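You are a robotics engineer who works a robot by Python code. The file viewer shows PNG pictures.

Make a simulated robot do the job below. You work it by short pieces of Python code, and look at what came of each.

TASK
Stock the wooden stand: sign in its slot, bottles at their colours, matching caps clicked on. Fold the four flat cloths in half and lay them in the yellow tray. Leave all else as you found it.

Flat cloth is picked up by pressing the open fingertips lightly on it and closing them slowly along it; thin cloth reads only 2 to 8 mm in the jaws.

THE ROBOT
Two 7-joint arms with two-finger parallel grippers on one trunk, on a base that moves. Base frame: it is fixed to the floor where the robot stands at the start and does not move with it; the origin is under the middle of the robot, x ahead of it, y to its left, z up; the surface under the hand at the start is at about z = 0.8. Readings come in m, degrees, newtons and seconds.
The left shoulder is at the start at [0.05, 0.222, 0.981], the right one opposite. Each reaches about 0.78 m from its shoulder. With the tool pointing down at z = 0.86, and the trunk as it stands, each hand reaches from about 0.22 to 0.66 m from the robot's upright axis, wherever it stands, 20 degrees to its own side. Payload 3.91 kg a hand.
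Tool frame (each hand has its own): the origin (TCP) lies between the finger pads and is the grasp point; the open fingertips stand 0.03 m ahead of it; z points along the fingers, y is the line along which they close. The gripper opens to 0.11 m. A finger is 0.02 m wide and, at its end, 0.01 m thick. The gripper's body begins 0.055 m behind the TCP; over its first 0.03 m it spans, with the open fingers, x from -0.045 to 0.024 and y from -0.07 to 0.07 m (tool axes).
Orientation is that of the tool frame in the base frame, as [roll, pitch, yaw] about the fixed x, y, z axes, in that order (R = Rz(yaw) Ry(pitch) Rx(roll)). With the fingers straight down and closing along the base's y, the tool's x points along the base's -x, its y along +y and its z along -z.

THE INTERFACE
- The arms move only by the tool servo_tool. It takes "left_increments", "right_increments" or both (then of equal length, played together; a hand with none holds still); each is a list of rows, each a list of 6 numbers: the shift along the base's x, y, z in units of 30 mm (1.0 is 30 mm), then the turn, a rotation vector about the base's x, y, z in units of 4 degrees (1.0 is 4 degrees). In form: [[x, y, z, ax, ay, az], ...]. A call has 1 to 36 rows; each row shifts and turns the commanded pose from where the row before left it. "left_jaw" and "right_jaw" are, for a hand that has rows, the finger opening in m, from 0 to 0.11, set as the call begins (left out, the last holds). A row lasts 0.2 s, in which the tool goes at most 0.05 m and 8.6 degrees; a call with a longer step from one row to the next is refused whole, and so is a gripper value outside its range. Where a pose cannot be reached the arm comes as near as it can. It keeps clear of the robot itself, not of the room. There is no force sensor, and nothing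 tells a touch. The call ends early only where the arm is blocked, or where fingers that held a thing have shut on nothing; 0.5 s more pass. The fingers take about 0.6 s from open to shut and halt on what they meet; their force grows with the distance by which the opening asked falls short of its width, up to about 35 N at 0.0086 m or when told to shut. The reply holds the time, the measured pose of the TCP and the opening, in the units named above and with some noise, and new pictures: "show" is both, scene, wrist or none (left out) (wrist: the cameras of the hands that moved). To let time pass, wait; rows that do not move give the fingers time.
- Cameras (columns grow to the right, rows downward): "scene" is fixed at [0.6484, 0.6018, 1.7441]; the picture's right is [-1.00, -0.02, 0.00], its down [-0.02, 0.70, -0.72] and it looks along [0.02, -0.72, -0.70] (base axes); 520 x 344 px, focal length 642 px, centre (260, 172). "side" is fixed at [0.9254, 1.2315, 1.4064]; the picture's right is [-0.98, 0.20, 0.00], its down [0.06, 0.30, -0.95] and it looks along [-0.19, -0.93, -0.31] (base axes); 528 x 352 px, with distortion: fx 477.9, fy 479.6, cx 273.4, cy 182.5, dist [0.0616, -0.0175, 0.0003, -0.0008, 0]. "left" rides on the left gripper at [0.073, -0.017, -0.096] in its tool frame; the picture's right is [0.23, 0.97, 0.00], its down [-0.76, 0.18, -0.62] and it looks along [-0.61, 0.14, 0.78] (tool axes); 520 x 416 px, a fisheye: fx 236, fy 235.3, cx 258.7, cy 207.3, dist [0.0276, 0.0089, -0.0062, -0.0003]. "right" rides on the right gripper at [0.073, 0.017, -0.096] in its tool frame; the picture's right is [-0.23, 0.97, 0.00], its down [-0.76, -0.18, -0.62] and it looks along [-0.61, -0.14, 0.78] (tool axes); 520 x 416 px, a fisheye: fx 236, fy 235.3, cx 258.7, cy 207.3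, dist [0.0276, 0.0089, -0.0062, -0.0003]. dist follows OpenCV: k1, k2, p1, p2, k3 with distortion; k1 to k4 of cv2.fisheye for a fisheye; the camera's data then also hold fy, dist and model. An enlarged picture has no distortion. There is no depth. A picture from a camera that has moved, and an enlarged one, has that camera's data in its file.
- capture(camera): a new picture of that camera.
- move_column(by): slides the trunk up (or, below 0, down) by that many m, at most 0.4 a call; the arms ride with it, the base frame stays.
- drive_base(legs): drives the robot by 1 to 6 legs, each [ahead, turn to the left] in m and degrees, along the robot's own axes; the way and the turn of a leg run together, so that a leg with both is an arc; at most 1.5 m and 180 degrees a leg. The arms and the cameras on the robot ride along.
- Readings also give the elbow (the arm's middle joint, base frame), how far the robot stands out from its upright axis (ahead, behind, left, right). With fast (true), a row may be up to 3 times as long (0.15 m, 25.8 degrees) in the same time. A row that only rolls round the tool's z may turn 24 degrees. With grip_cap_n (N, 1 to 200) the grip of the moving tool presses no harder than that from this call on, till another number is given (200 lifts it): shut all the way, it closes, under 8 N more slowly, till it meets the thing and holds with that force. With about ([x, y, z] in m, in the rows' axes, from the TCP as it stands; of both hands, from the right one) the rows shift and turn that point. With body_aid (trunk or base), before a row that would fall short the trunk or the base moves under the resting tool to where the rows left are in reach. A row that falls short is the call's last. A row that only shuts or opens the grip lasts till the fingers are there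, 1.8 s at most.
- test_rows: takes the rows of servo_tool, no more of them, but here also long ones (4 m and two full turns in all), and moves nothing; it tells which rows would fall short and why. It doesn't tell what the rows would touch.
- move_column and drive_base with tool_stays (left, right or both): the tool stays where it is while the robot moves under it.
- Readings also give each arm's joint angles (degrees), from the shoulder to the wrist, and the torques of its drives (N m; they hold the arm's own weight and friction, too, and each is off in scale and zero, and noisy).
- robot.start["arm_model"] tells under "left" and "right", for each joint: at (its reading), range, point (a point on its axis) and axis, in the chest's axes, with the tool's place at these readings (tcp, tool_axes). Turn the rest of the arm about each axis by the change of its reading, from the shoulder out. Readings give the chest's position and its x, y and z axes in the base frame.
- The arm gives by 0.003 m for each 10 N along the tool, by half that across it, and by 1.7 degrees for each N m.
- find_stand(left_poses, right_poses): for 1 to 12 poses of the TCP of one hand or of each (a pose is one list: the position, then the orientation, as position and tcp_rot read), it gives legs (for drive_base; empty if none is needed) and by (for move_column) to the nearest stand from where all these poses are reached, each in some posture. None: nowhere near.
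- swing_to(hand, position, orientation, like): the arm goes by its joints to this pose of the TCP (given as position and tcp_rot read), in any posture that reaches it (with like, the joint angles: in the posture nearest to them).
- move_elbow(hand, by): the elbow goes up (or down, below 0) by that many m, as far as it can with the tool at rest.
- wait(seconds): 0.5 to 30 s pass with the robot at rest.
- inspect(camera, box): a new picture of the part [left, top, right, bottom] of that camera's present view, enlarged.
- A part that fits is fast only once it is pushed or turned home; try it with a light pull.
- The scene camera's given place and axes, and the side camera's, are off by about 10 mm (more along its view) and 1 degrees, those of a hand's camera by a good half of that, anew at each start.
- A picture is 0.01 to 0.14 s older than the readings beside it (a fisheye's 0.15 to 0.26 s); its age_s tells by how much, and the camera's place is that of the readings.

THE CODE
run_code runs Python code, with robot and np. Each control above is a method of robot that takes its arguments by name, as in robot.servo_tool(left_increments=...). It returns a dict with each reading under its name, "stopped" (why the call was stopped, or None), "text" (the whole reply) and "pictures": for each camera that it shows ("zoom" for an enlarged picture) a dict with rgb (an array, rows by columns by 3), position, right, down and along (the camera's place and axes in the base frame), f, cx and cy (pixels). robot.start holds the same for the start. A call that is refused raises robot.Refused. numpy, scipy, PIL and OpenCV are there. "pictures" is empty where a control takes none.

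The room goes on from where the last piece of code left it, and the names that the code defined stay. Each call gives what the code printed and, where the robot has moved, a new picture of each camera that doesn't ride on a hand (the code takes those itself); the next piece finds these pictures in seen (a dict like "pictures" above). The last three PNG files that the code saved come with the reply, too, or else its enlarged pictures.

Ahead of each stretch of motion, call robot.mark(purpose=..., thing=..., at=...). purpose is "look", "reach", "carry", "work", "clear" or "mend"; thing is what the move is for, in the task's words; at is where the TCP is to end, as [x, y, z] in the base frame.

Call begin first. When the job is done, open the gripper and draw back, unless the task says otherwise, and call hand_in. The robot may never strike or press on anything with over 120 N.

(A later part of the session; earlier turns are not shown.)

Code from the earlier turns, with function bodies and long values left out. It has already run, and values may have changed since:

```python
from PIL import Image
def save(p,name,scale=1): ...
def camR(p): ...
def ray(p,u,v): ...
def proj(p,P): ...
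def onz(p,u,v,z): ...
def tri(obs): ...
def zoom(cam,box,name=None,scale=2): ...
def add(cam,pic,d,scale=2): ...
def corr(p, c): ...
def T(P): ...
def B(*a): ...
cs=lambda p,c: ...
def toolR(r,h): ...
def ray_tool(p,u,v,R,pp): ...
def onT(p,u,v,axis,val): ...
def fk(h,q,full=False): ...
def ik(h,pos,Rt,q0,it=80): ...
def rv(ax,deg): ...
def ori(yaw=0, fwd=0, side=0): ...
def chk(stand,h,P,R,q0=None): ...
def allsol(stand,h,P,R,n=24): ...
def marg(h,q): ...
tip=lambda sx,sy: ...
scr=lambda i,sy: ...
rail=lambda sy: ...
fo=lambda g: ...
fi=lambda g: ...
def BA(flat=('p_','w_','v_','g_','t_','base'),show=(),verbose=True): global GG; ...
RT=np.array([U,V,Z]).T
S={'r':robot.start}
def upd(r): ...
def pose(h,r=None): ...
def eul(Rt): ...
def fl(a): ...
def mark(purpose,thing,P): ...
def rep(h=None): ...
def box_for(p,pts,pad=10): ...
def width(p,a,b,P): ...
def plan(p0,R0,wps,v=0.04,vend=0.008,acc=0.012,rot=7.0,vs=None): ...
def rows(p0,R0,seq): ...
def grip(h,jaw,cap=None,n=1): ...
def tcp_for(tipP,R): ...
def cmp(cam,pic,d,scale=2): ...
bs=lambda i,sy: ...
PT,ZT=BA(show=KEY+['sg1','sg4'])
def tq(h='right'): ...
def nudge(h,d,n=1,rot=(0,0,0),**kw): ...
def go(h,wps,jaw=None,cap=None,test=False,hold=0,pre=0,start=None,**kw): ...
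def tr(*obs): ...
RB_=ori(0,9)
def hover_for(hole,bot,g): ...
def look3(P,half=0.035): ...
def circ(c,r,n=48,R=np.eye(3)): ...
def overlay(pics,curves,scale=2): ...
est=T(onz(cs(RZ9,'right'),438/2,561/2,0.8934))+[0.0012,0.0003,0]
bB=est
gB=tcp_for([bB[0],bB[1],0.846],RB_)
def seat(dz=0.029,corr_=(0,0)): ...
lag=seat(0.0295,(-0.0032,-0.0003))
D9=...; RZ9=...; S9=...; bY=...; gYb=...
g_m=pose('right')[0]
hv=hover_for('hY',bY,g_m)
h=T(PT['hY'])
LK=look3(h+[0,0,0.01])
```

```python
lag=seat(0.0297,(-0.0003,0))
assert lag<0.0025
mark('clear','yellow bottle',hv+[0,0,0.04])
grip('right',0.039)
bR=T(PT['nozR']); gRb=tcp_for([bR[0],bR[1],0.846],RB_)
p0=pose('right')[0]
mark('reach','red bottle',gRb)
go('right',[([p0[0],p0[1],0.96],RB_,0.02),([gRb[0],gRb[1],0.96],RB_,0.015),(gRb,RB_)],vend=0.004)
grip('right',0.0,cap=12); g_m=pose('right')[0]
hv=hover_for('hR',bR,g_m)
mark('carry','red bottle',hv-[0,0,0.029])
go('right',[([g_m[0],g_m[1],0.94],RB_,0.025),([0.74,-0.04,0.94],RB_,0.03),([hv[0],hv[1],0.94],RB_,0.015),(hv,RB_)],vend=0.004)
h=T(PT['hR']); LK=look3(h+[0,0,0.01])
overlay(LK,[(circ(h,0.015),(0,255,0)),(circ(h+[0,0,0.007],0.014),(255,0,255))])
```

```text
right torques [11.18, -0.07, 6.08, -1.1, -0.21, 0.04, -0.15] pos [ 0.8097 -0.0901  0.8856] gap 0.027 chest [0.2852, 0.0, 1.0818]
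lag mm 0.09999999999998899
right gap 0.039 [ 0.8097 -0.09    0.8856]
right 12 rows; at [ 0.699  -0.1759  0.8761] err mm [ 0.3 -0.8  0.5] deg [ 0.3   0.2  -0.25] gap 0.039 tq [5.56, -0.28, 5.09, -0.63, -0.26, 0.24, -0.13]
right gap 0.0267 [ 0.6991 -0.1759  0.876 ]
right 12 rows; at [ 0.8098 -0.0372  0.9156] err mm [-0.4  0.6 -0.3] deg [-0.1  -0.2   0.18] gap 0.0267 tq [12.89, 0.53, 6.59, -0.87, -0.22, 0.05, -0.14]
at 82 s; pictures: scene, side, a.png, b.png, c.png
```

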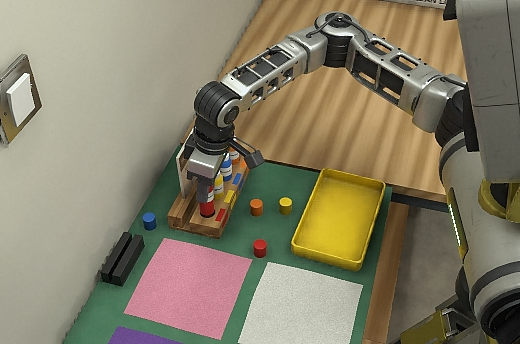

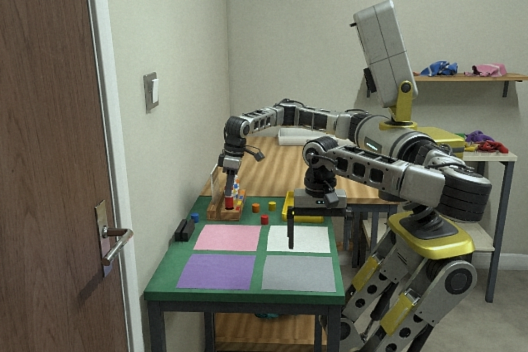

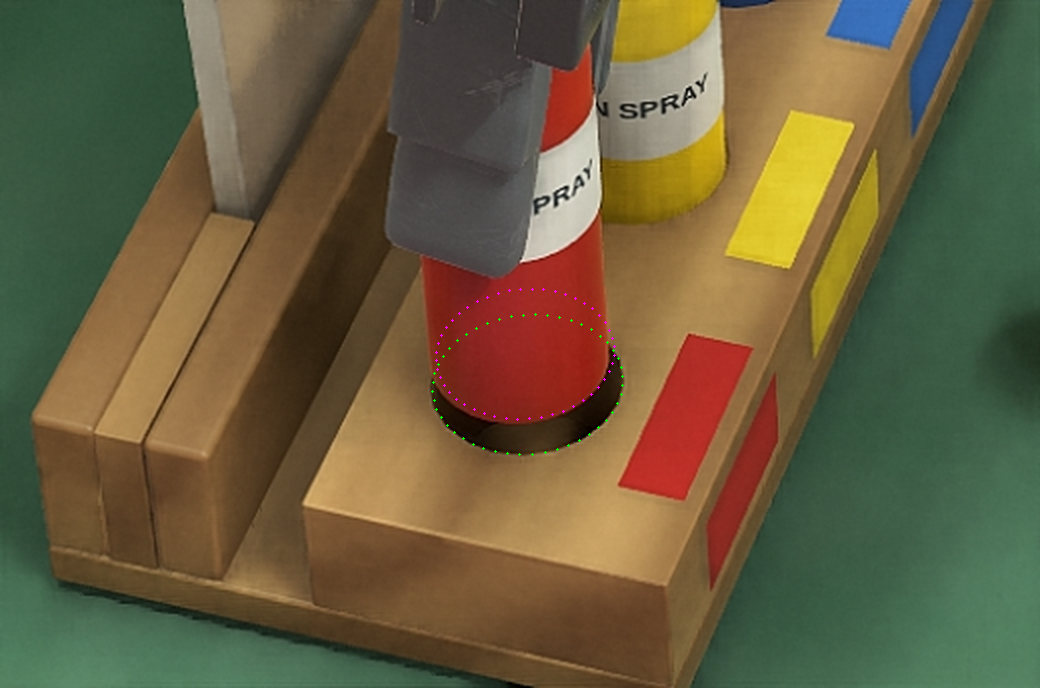

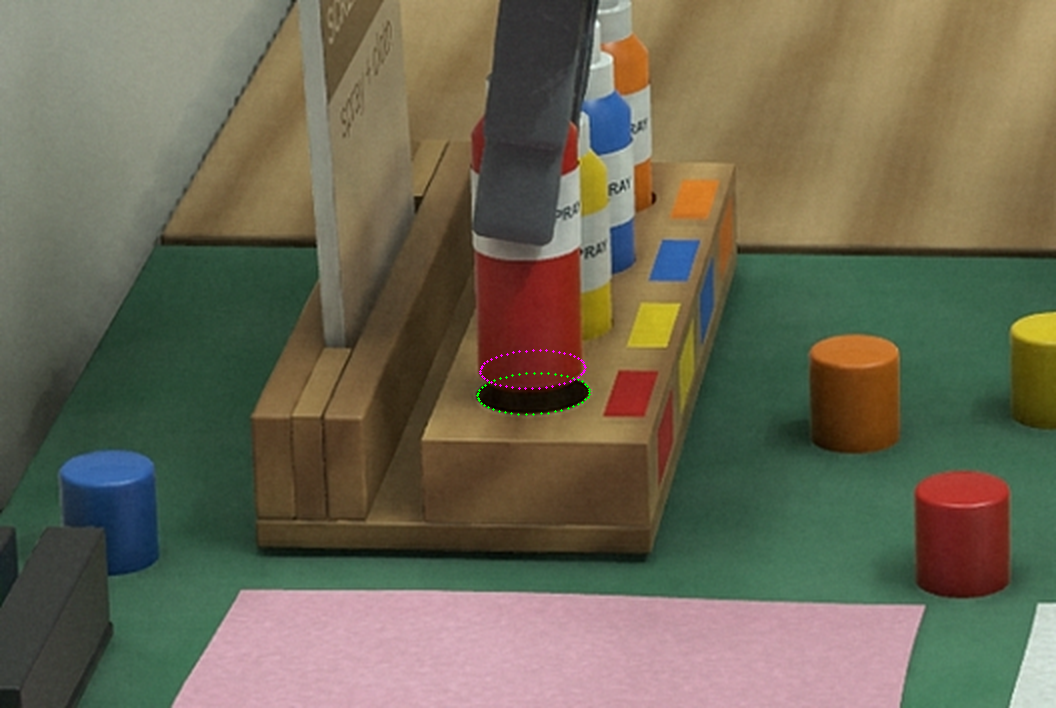

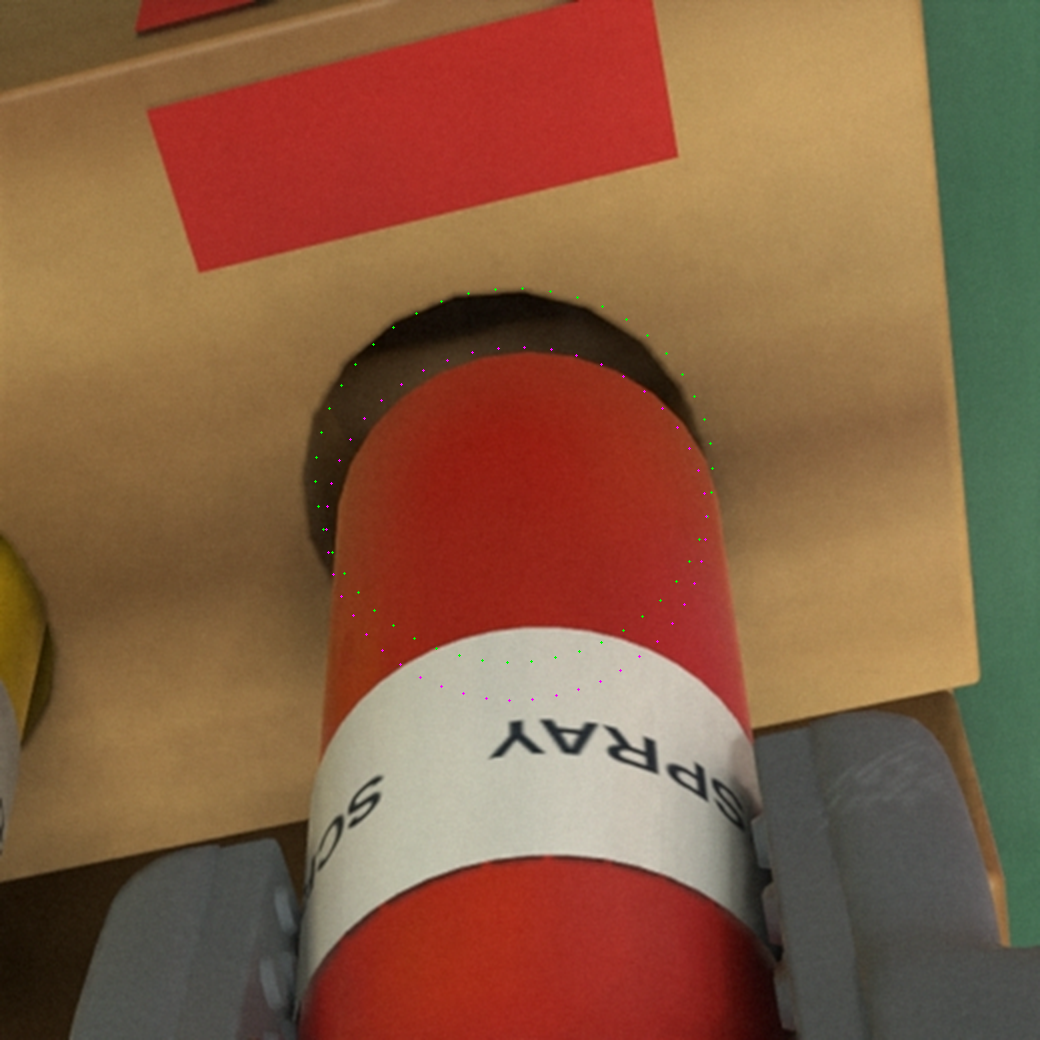

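```python
lag=seat(0.0297,(-0.0003,-0.0015))
assert lag<0.0025
mark('clear','red bottle',hv+[0,0,0.04])
grip('right',0.039)
cR=T(PT['capR']); gc=tcp_for([cR[0]-0.0005,cR[1],0.807],RB_)
p0=pose('right')[0]
mark('reach','red cap',gc)
go('right',[([p0[0],p0[1],0.955],RB_,0.02),([gc[0]+0.01,gc[1],0.94],RB_,0.04),(gc+[0,0,0.03],RB_,0.02),(gc,RB_)],vend=0.004)
grip('right',0.0,cap=25); g_m=pose('right')[0]
RZ9=zoom('right',[190,110,350,250],'a.png')
D9=zoom('side',[205,160,285,230],'b.png')
S9=zoom('scene',[175,115,275,225],'c.png')
```

```text
right torques [12.0, -0.02, 5.91, -1.0, -0.18, 0.03, -0.15] pos [ 0.8098 -0.0393  0.886 ] gap 0.0267 chest [0.2852, -0.0, 1.0823]
lag mm 0.09999999999998899
right gap 0.0387 [ 0.8098 -0.0393  0.886 ]
right 11 rows; at [0.6908 0.0037 0.8366] err mm [-0.4  0.1 -0. ] deg [-0.2   0.1  -0.23] gap 0.0387 tq [10.23, 0.98, 5.28, -0.32, -0.19, 0.06, -0.17]
right gap 0.0243 [0.6907 0.0037 0.8366]
at 88 s; pictures: scene, side, a.png, b.png, c.png
```

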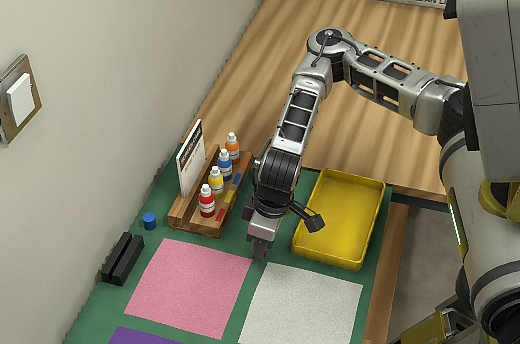

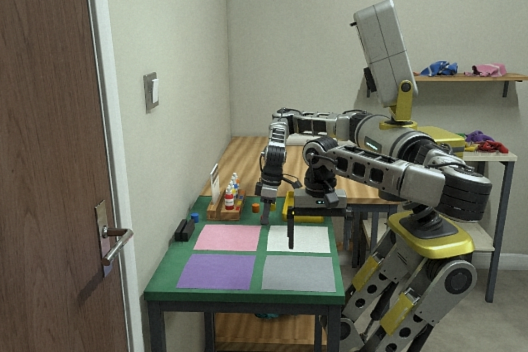

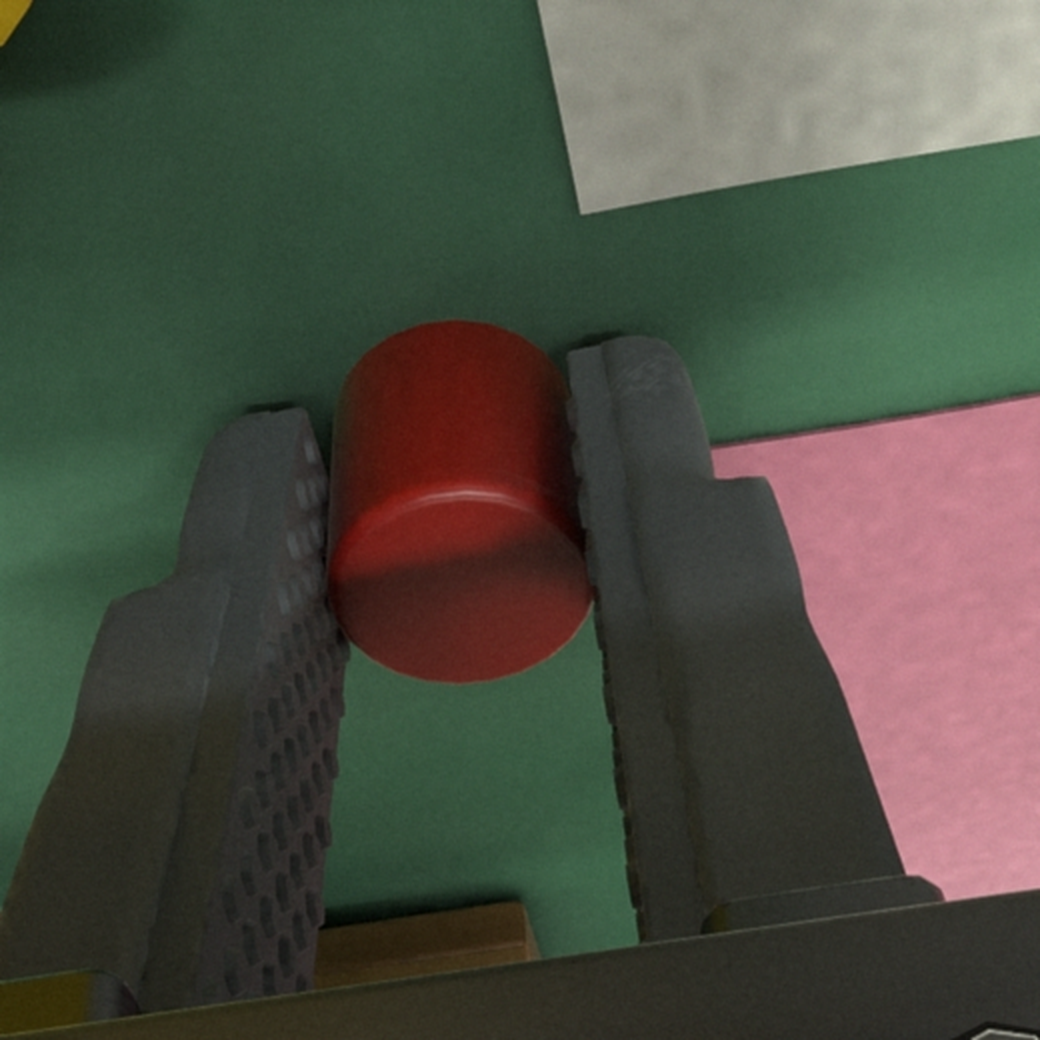

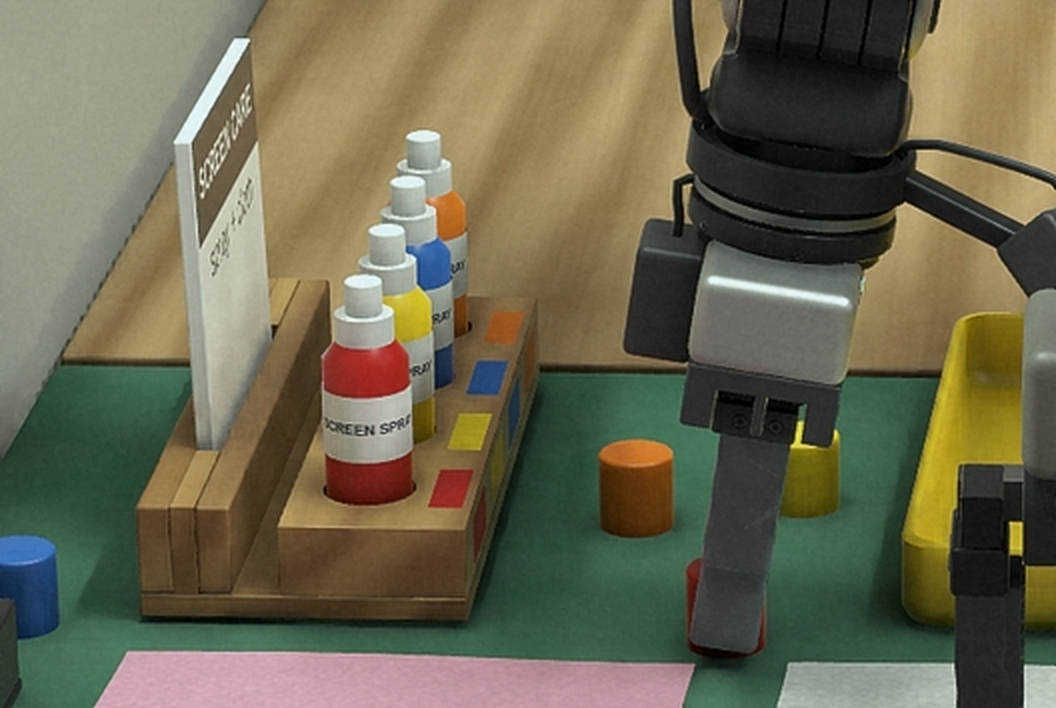

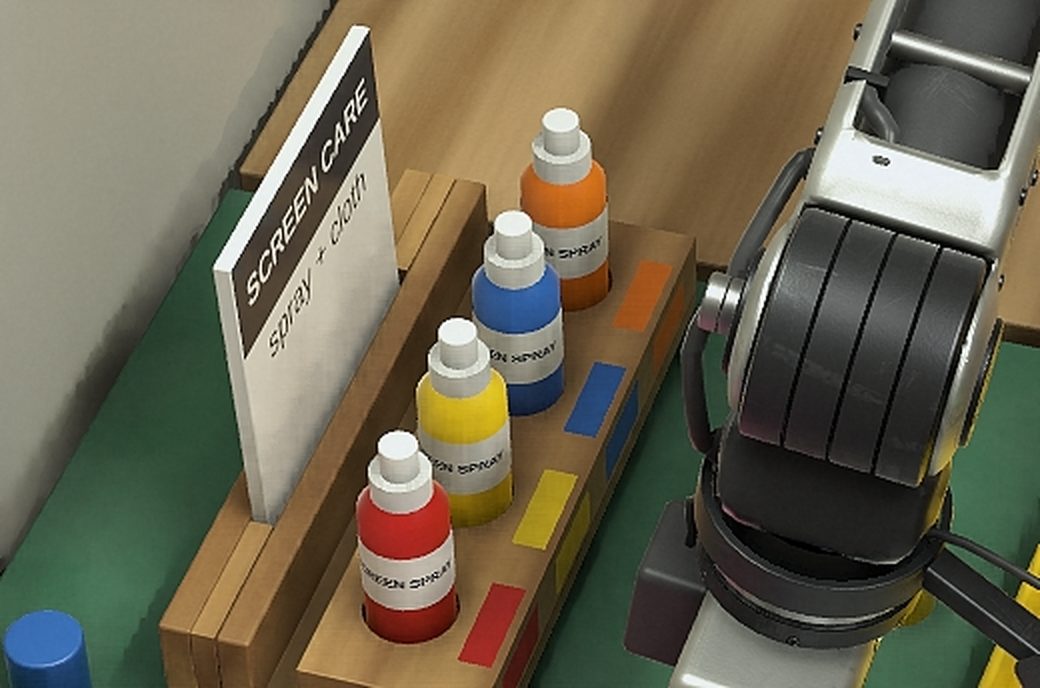

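```python
NZ={}
for k,a,b in [('O',(423,136),(561,120)),('B',(407,183),(513,223)),('Y',(386,231),(457,331)),('R',(363,282),(398,445))]:
    NZ[k],e=tr(('side',D9,a),('scene',S9,b)); print(k,NZ[k],e)
def cap_hover(k,c,g): return np.array([NZ[k][0]+g[0]-c[0],NZ[k][1],g[2]+(NZ[k][2]+0.004-0.7985)])
hv=cap_hover('R',cR,g_m); print(hv)
mark('carry','red cap',hv-[0,0,0.025])
go('right',[([g_m[0]+0.01,g_m[1],0.90],RB_,0.04),([0.765,-0.025,0.965],RB_,0.03),([hv[0],hv[1],0.965],RB_,0.012),(hv,RB_)],vend=0.004)
def lookcap(k):
    n=NZ[k]; LK=look3(n+[0,0,0.0])
    overlay(LK,[(circ(n,0.006,24),(0,255,0)),(circ(n-[0,0,0.0115],0.0095,36),(0,255,0)),(circ(n+[0,0,0.0045],0.0125),(255,0,255))]); return LK
LK=lookcap('R')
```

```text
O [ 0.8147 -0.1948  0.903 ] [np.float64(0.1), np.float64(0.1)]
B [ 0.8138 -0.1433  0.9023] [np.float64(0.0), np.float64(0.0)]
Y [ 0.8141 -0.0908  0.9027] [np.float64(0.1), np.float64(0.1)]
R [ 0.8145 -0.0387  0.9029] [np.float64(0.1), np.float64(0.1)]
[ 0.8089 -0.0387  0.945 ]
right 10 rows; at [ 0.8093 -0.039   0.9457] err mm [ 0.5 -0.3  0.7] deg [ 0.  -0.   0.3] gap 0.024 tq [11.29, -0.74, 6.22, -1.57, -0.16, 0.1, -0.16]
at 90 s; pictures: scene, side, a.png, b.png, c.png
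```

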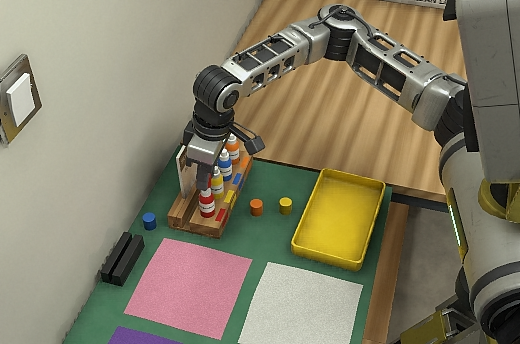

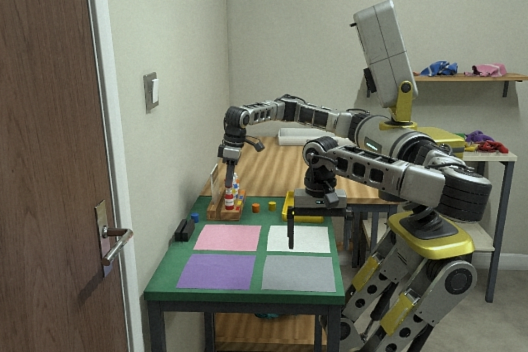

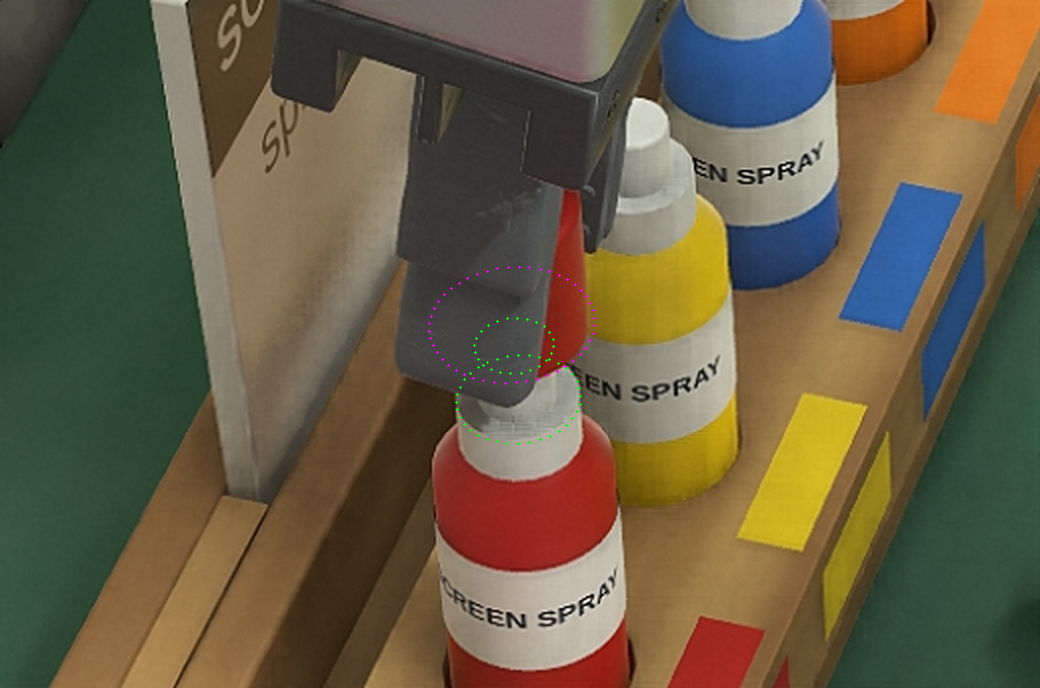

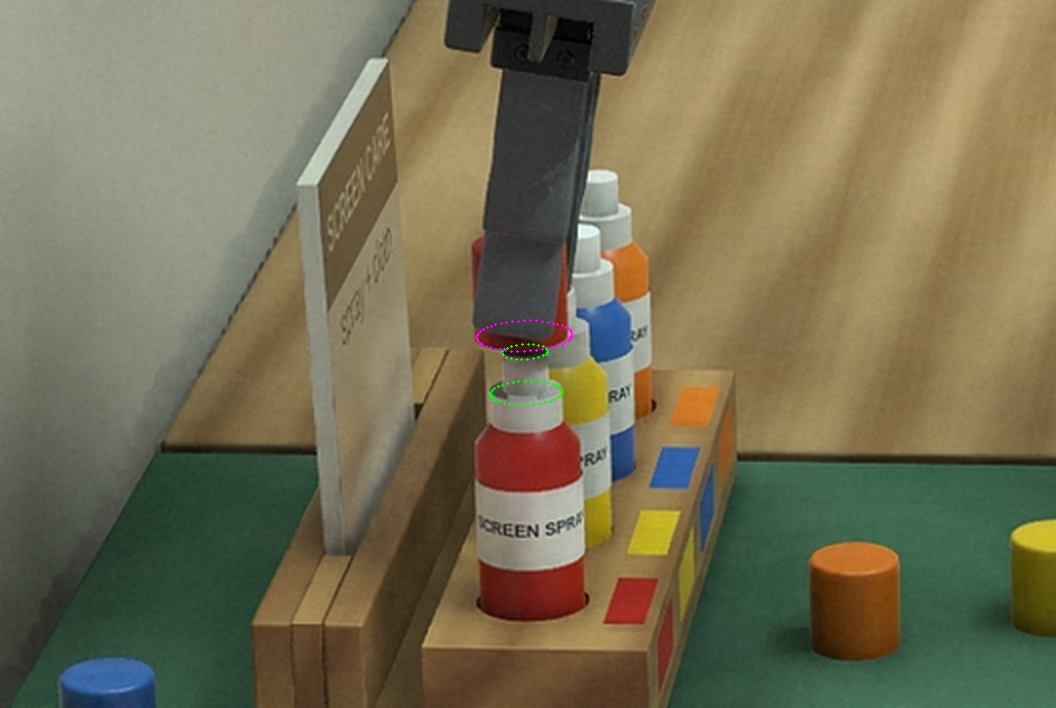

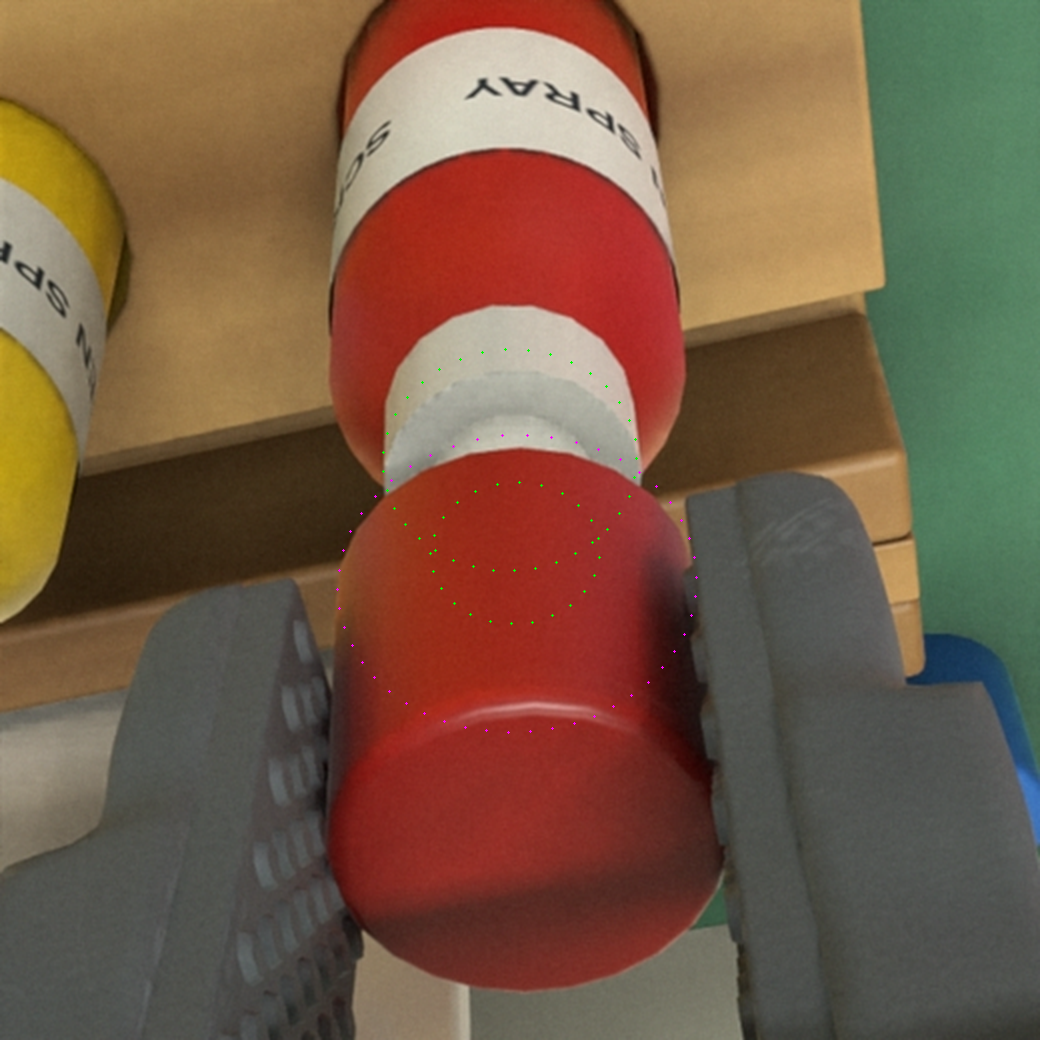

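```python
mark('work','red cap',hv-[0,0,0.026])
z0=pose('right')[0][2]; tq0=S['r']['right_joint torques'][0]
ds=[[-0.0008,0,-0.004],[0,0,-0.006],[0,0,-0.005],[0,0,-0.004],[0,0,-0.004]]
r=upd(robot.servo_tool(right_increments=[fl(RT@np.array(d)/0.03)+[0,0,0] for d in ds])); tq(); cmd=0.023
print('cmd',cmd,'moved',z0-pose('right')[0][2])
for i in range(3):
    r=nudge('right',[0,0,-0.004]); cmd+=0.004; print('cmd',cmd,'moved',z0-pose('right')[0][2],'F~',(tq0-r['right_joint torques'][0])/0.43)
LK=look3(NZ['R']-[0,0,0.012]); overlay(LK,[])
```

```text
right torques [10.85, -0.02, 5.36, -1.1, -0.12, 0.17, -0.18] pos [ 0.8082 -0.0388  0.923 ] gap 0.024 chest [0.2851, 0.0, 1.0802]
cmd 0.023 moved 0.022699999999999942
right torques [7.59, -0.77, 3.39, -0.98, 0.02, 0.31, -0.12] pos [ 0.8083 -0.0387  0.9227] gap 0.024 chest [0.2846, 0.0002, 1.0803]
cmd 0.027 moved 0.02300000000000002 F~ 8.604651162790697
right torques [6.35, -1.37, 2.21, -0.85, 0.3, 0.38, -0.18] pos [ 0.8083 -0.0388  0.9218] gap 0.024 chest [0.2842, 0.0002, 1.0802]
cmd 0.031 moved 0.023900000000000032 F~ 11.488372093023255
right torques [3.19, -0.54, 0.18, -0.07, 0.6, 0.13, -0.16] pos [ 0.8082 -0.0392  0.9214] gap 0.0243 chest [0.2839, 0.0004, 1.0803]
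cmd 0.035 moved 0.02429999999999999 F~ 18.83720930232558
at 93 s; pictures: scene, side, a.png, b.png, c.png
```

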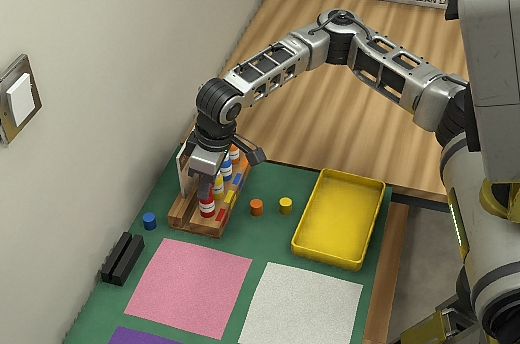

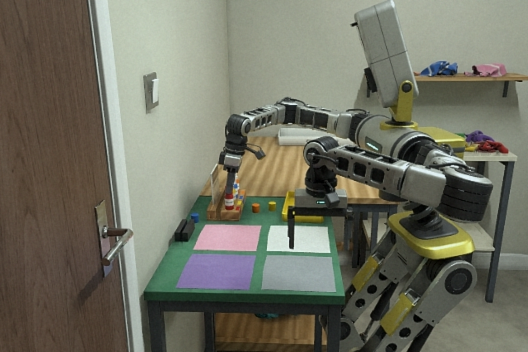

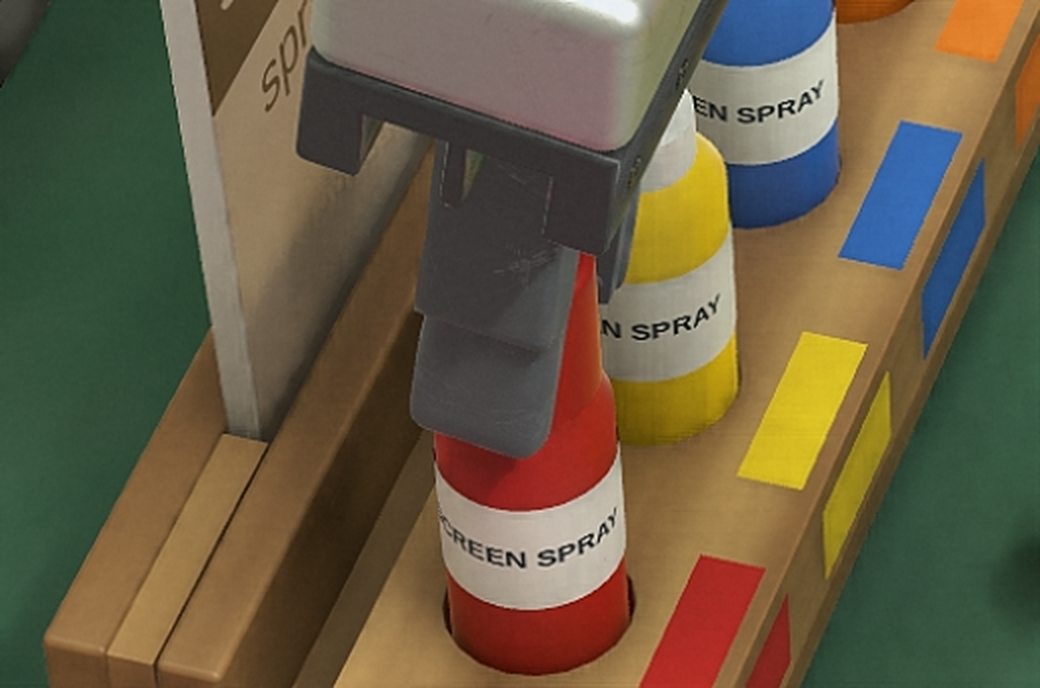

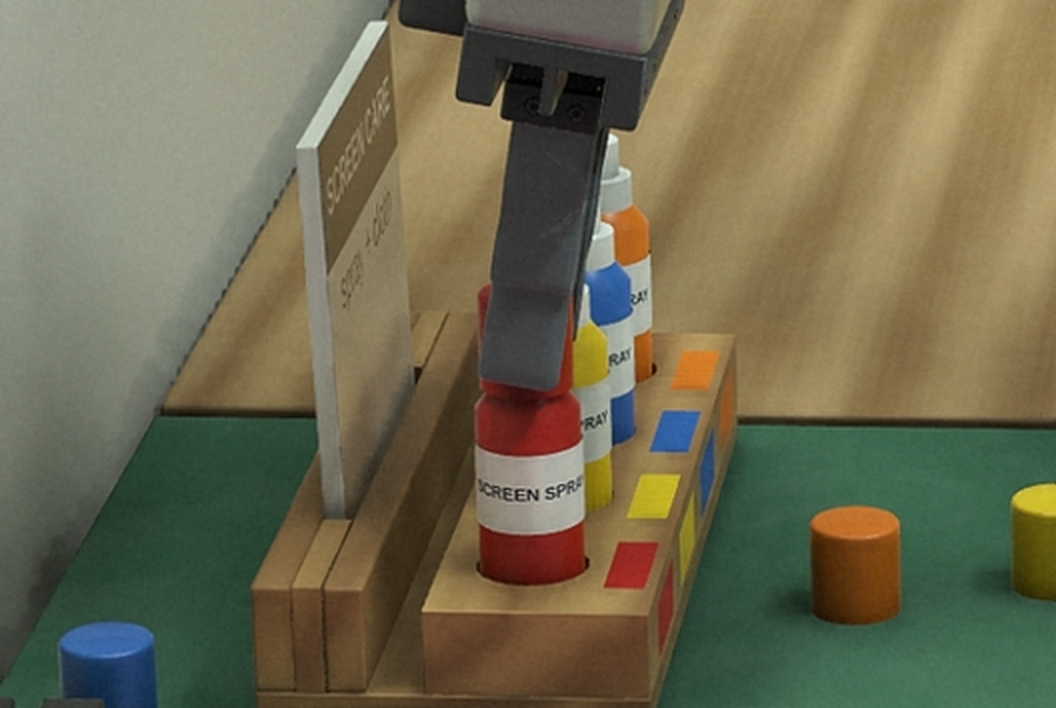

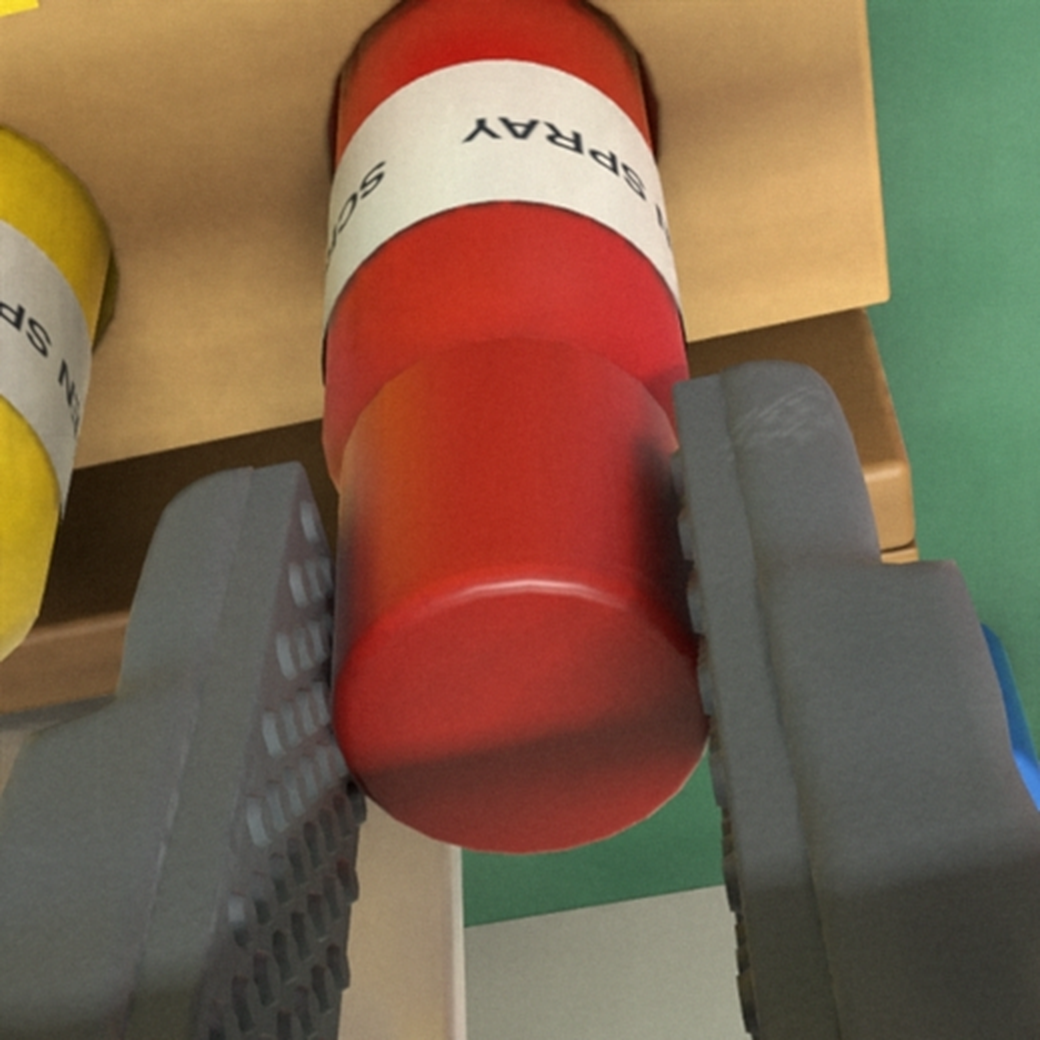

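```python
r=nudge('right',[0,0,-0.006]); cmd+=0.006; print('cmd',cmd,'moved',z0-pose('right')[0][2],'F~',(tq0-r['right_joint torques'][0])/0.43)
Da=zoom('side',[205,160,265,220])
zs_=pose('right')[0][2]
r=nudge('right',[0,0,cmd-(z0-zs_)+0.006],n=3); print('above seated',pose('right')[0][2]-zs_)
Db=zoom('side',[205,160,265,220])
def pair(a,b,name='a.png',sl=slice(130,400)):
    Image.fromarray(np.hstack([a['rgb'][:,sl],b['rgb'][:,sl]])).resize((4*(sl.stop-sl.start),2*a['rgb'].shape[0]),Image.LANCZOS).save(name)
pair(Da,Db)
```

```text
right torques [3.07, -0.63, -0.23, -0.06, 0.7, 0.33, -0.15] pos [ 0.8082 -0.0391  0.9159] gap 0.0243 chest [0.2838, 0.0004, 1.0802]
cmd 0.041 moved 0.029799999999999938 F~ 19.11627906976744
right torques [12.14, -0.47, 6.09, -0.85, -0.16, -0.03, -0.15] pos [ 0.8086 -0.0394  0.9211] gap 0.0243 chest [0.2852, 0.0001, 1.08]
above seated 0.005199999999999982
at 95 s; pictures: scene, side, a.png
```

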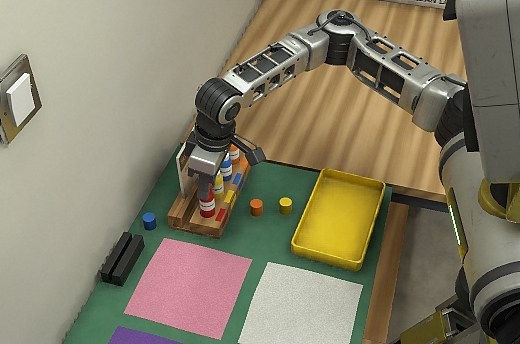

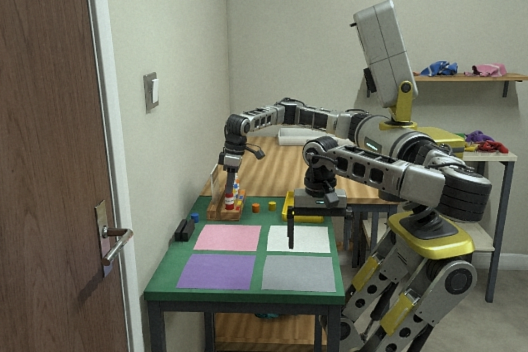

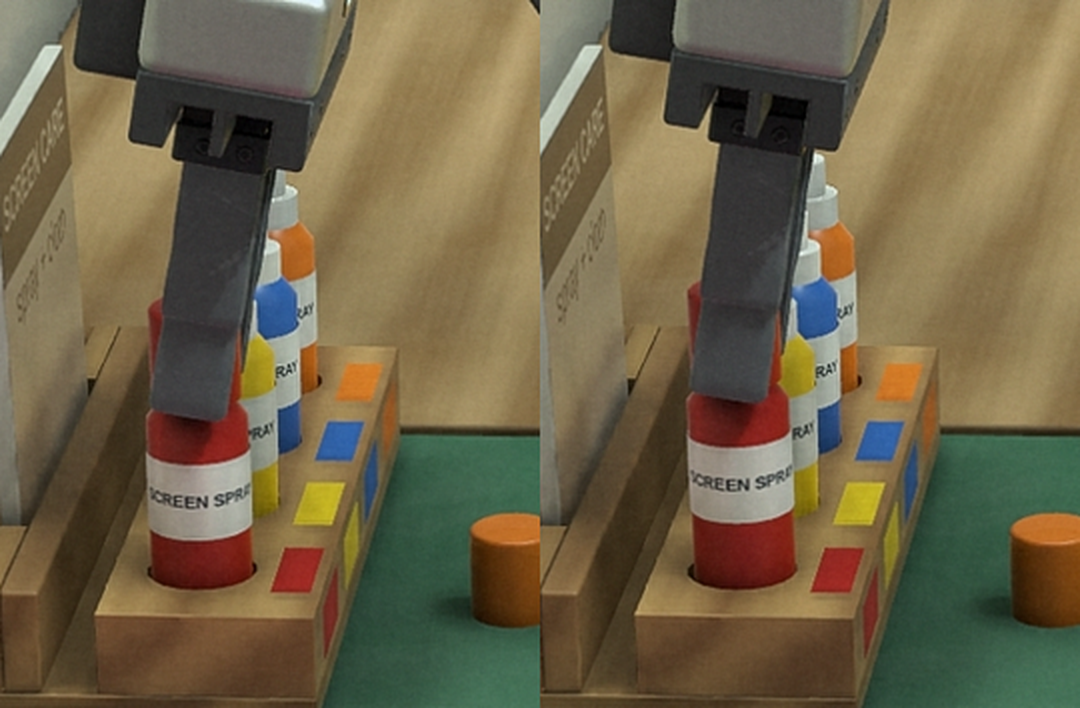

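```python
r=nudge('right',[0,0,-0.005])
mark('clear','red cap',pose('right')[0]+[0,0,0.04])
grip('right',0.039)
cB=T(PT['capB']); gc=tcp_for([cB[0]-0.0005,cB[1],0.807],RB_)
p0=pose('right')[0]
mark('reach','blue cap',gc)
wp=[([p0[0],p0[1],0.962],RB_,0.012),([0.83,0.012,0.965],RB_,0.02),([gc[0],0.006,0.95],RB_,0.025),(gc+[0,0,0.04],RB_,0.02),(gc,RB_)]
go('right',wp,vend=0.004)
grip('right',0.0,cap=200); g_m=pose('right')[0]
RZ9=zoom('right',[190,110,350,250],'a.png')
D9=zoom('side',[190,165,250,225],'b.png')
S9=zoom('scene',[175,140,245,215],'c.png')
```

```text
right torques [11.35, -0.66, 6.52, -1.26, 0.03, -0.07, -0.22] pos [ 0.8085 -0.0389  0.9161] gap 0.0243 chest [0.2853, 0.0, 1.0801]
right gap 0.0393 [ 0.8079 -0.039   0.9162]
right 12 rows; at [ 0.9178 -0.0011  0.8368] err mm [ 0.3 -0.1  0.2] deg [-0.   0.2  0.1] gap 0.0393 tq [15.82, 0.58, 4.68, -0.67, -0.15, 0.06, -0.18]
right gap 0.024 [ 0.9178 -0.001   0.8368]
at 99 s; pictures: scene, side, a.png, b.png, c.png
```

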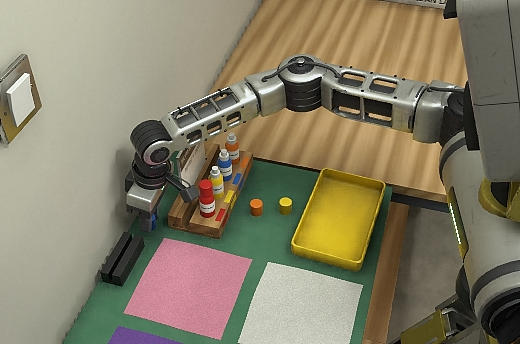

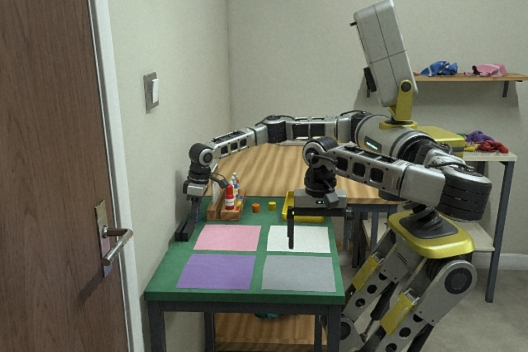

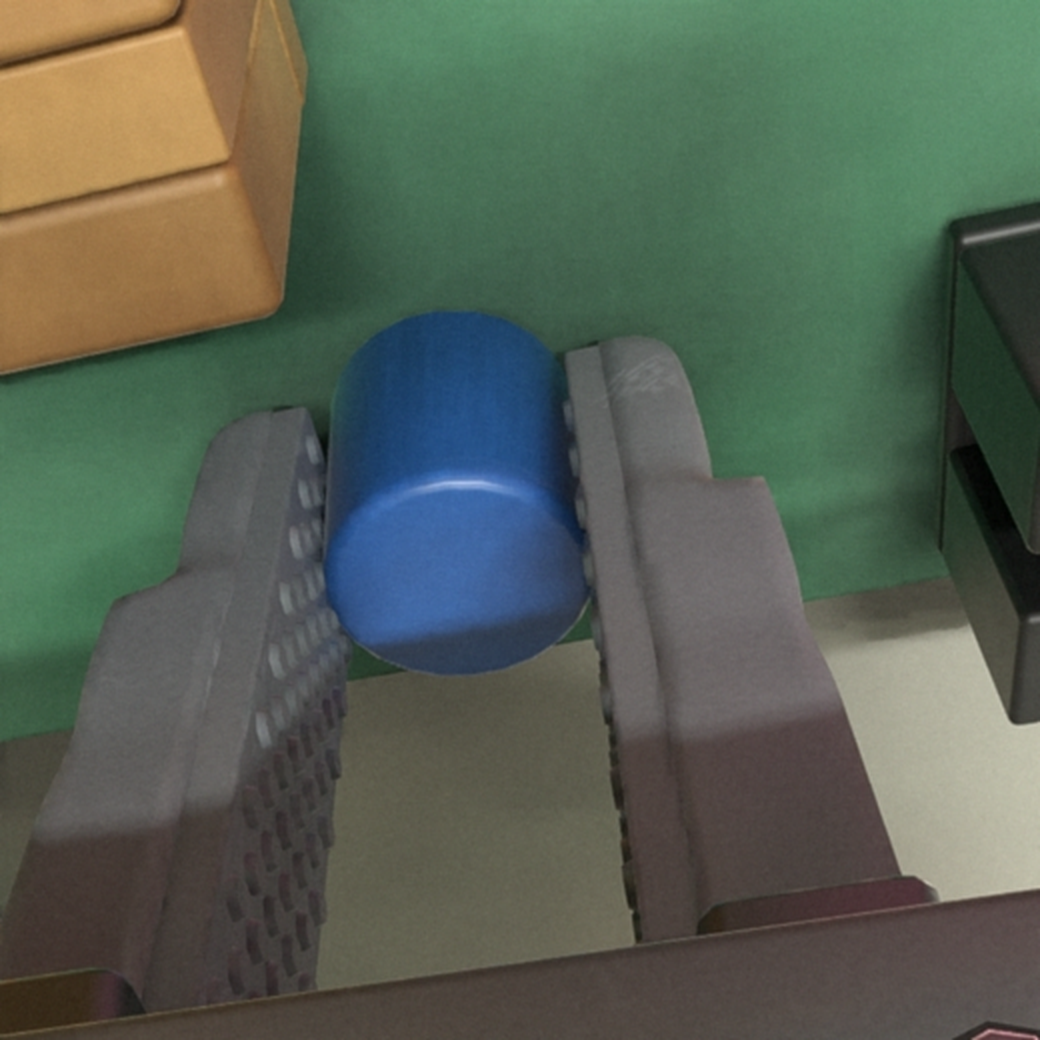

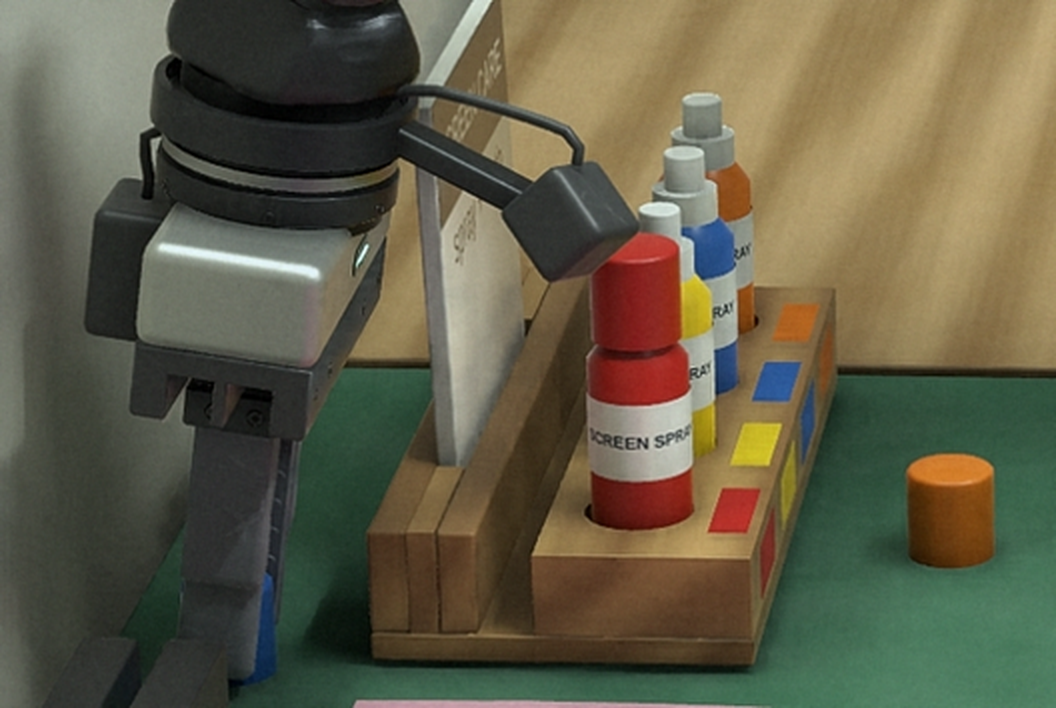

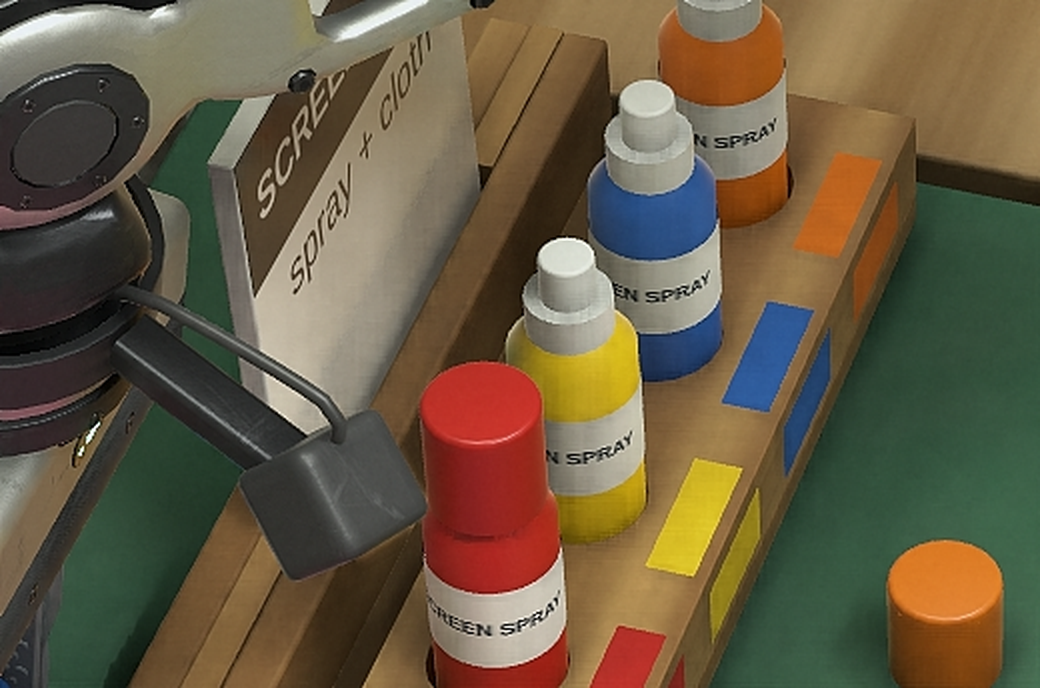

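```python
print('red cap top',tr(('side',D9,(634,247)),('scene',S9,(481,402))))
hv=cap_hover('B',cB,g_m)+[-0.0003,0,0]
mark('carry','blue cap',hv-[0,0,0.025])
go('right',[([g_m[0],g_m[1],1.005],RB_,0.035),([hv[0],hv[1],1.005],RB_,0.025),(hv,RB_)],vend=0.004)
LK=lookcap('B')
```

```text
red cap top (array([ 0.8135, -0.0385,  0.9094]), [np.float64(0.0), np.float64(0.0)])
right 14 rows; at [ 0.8083 -0.1432  0.9442] err mm [-0.2  0.1 -0.4] deg [ 0.1  -0.2  -0.28] gap 0.0238 tq [9.75, -1.12, 5.68, -1.33, -0.25, 0.18, -0.16]
at 103 s; pictures: scene, side, a.png, b.png, c.png
```

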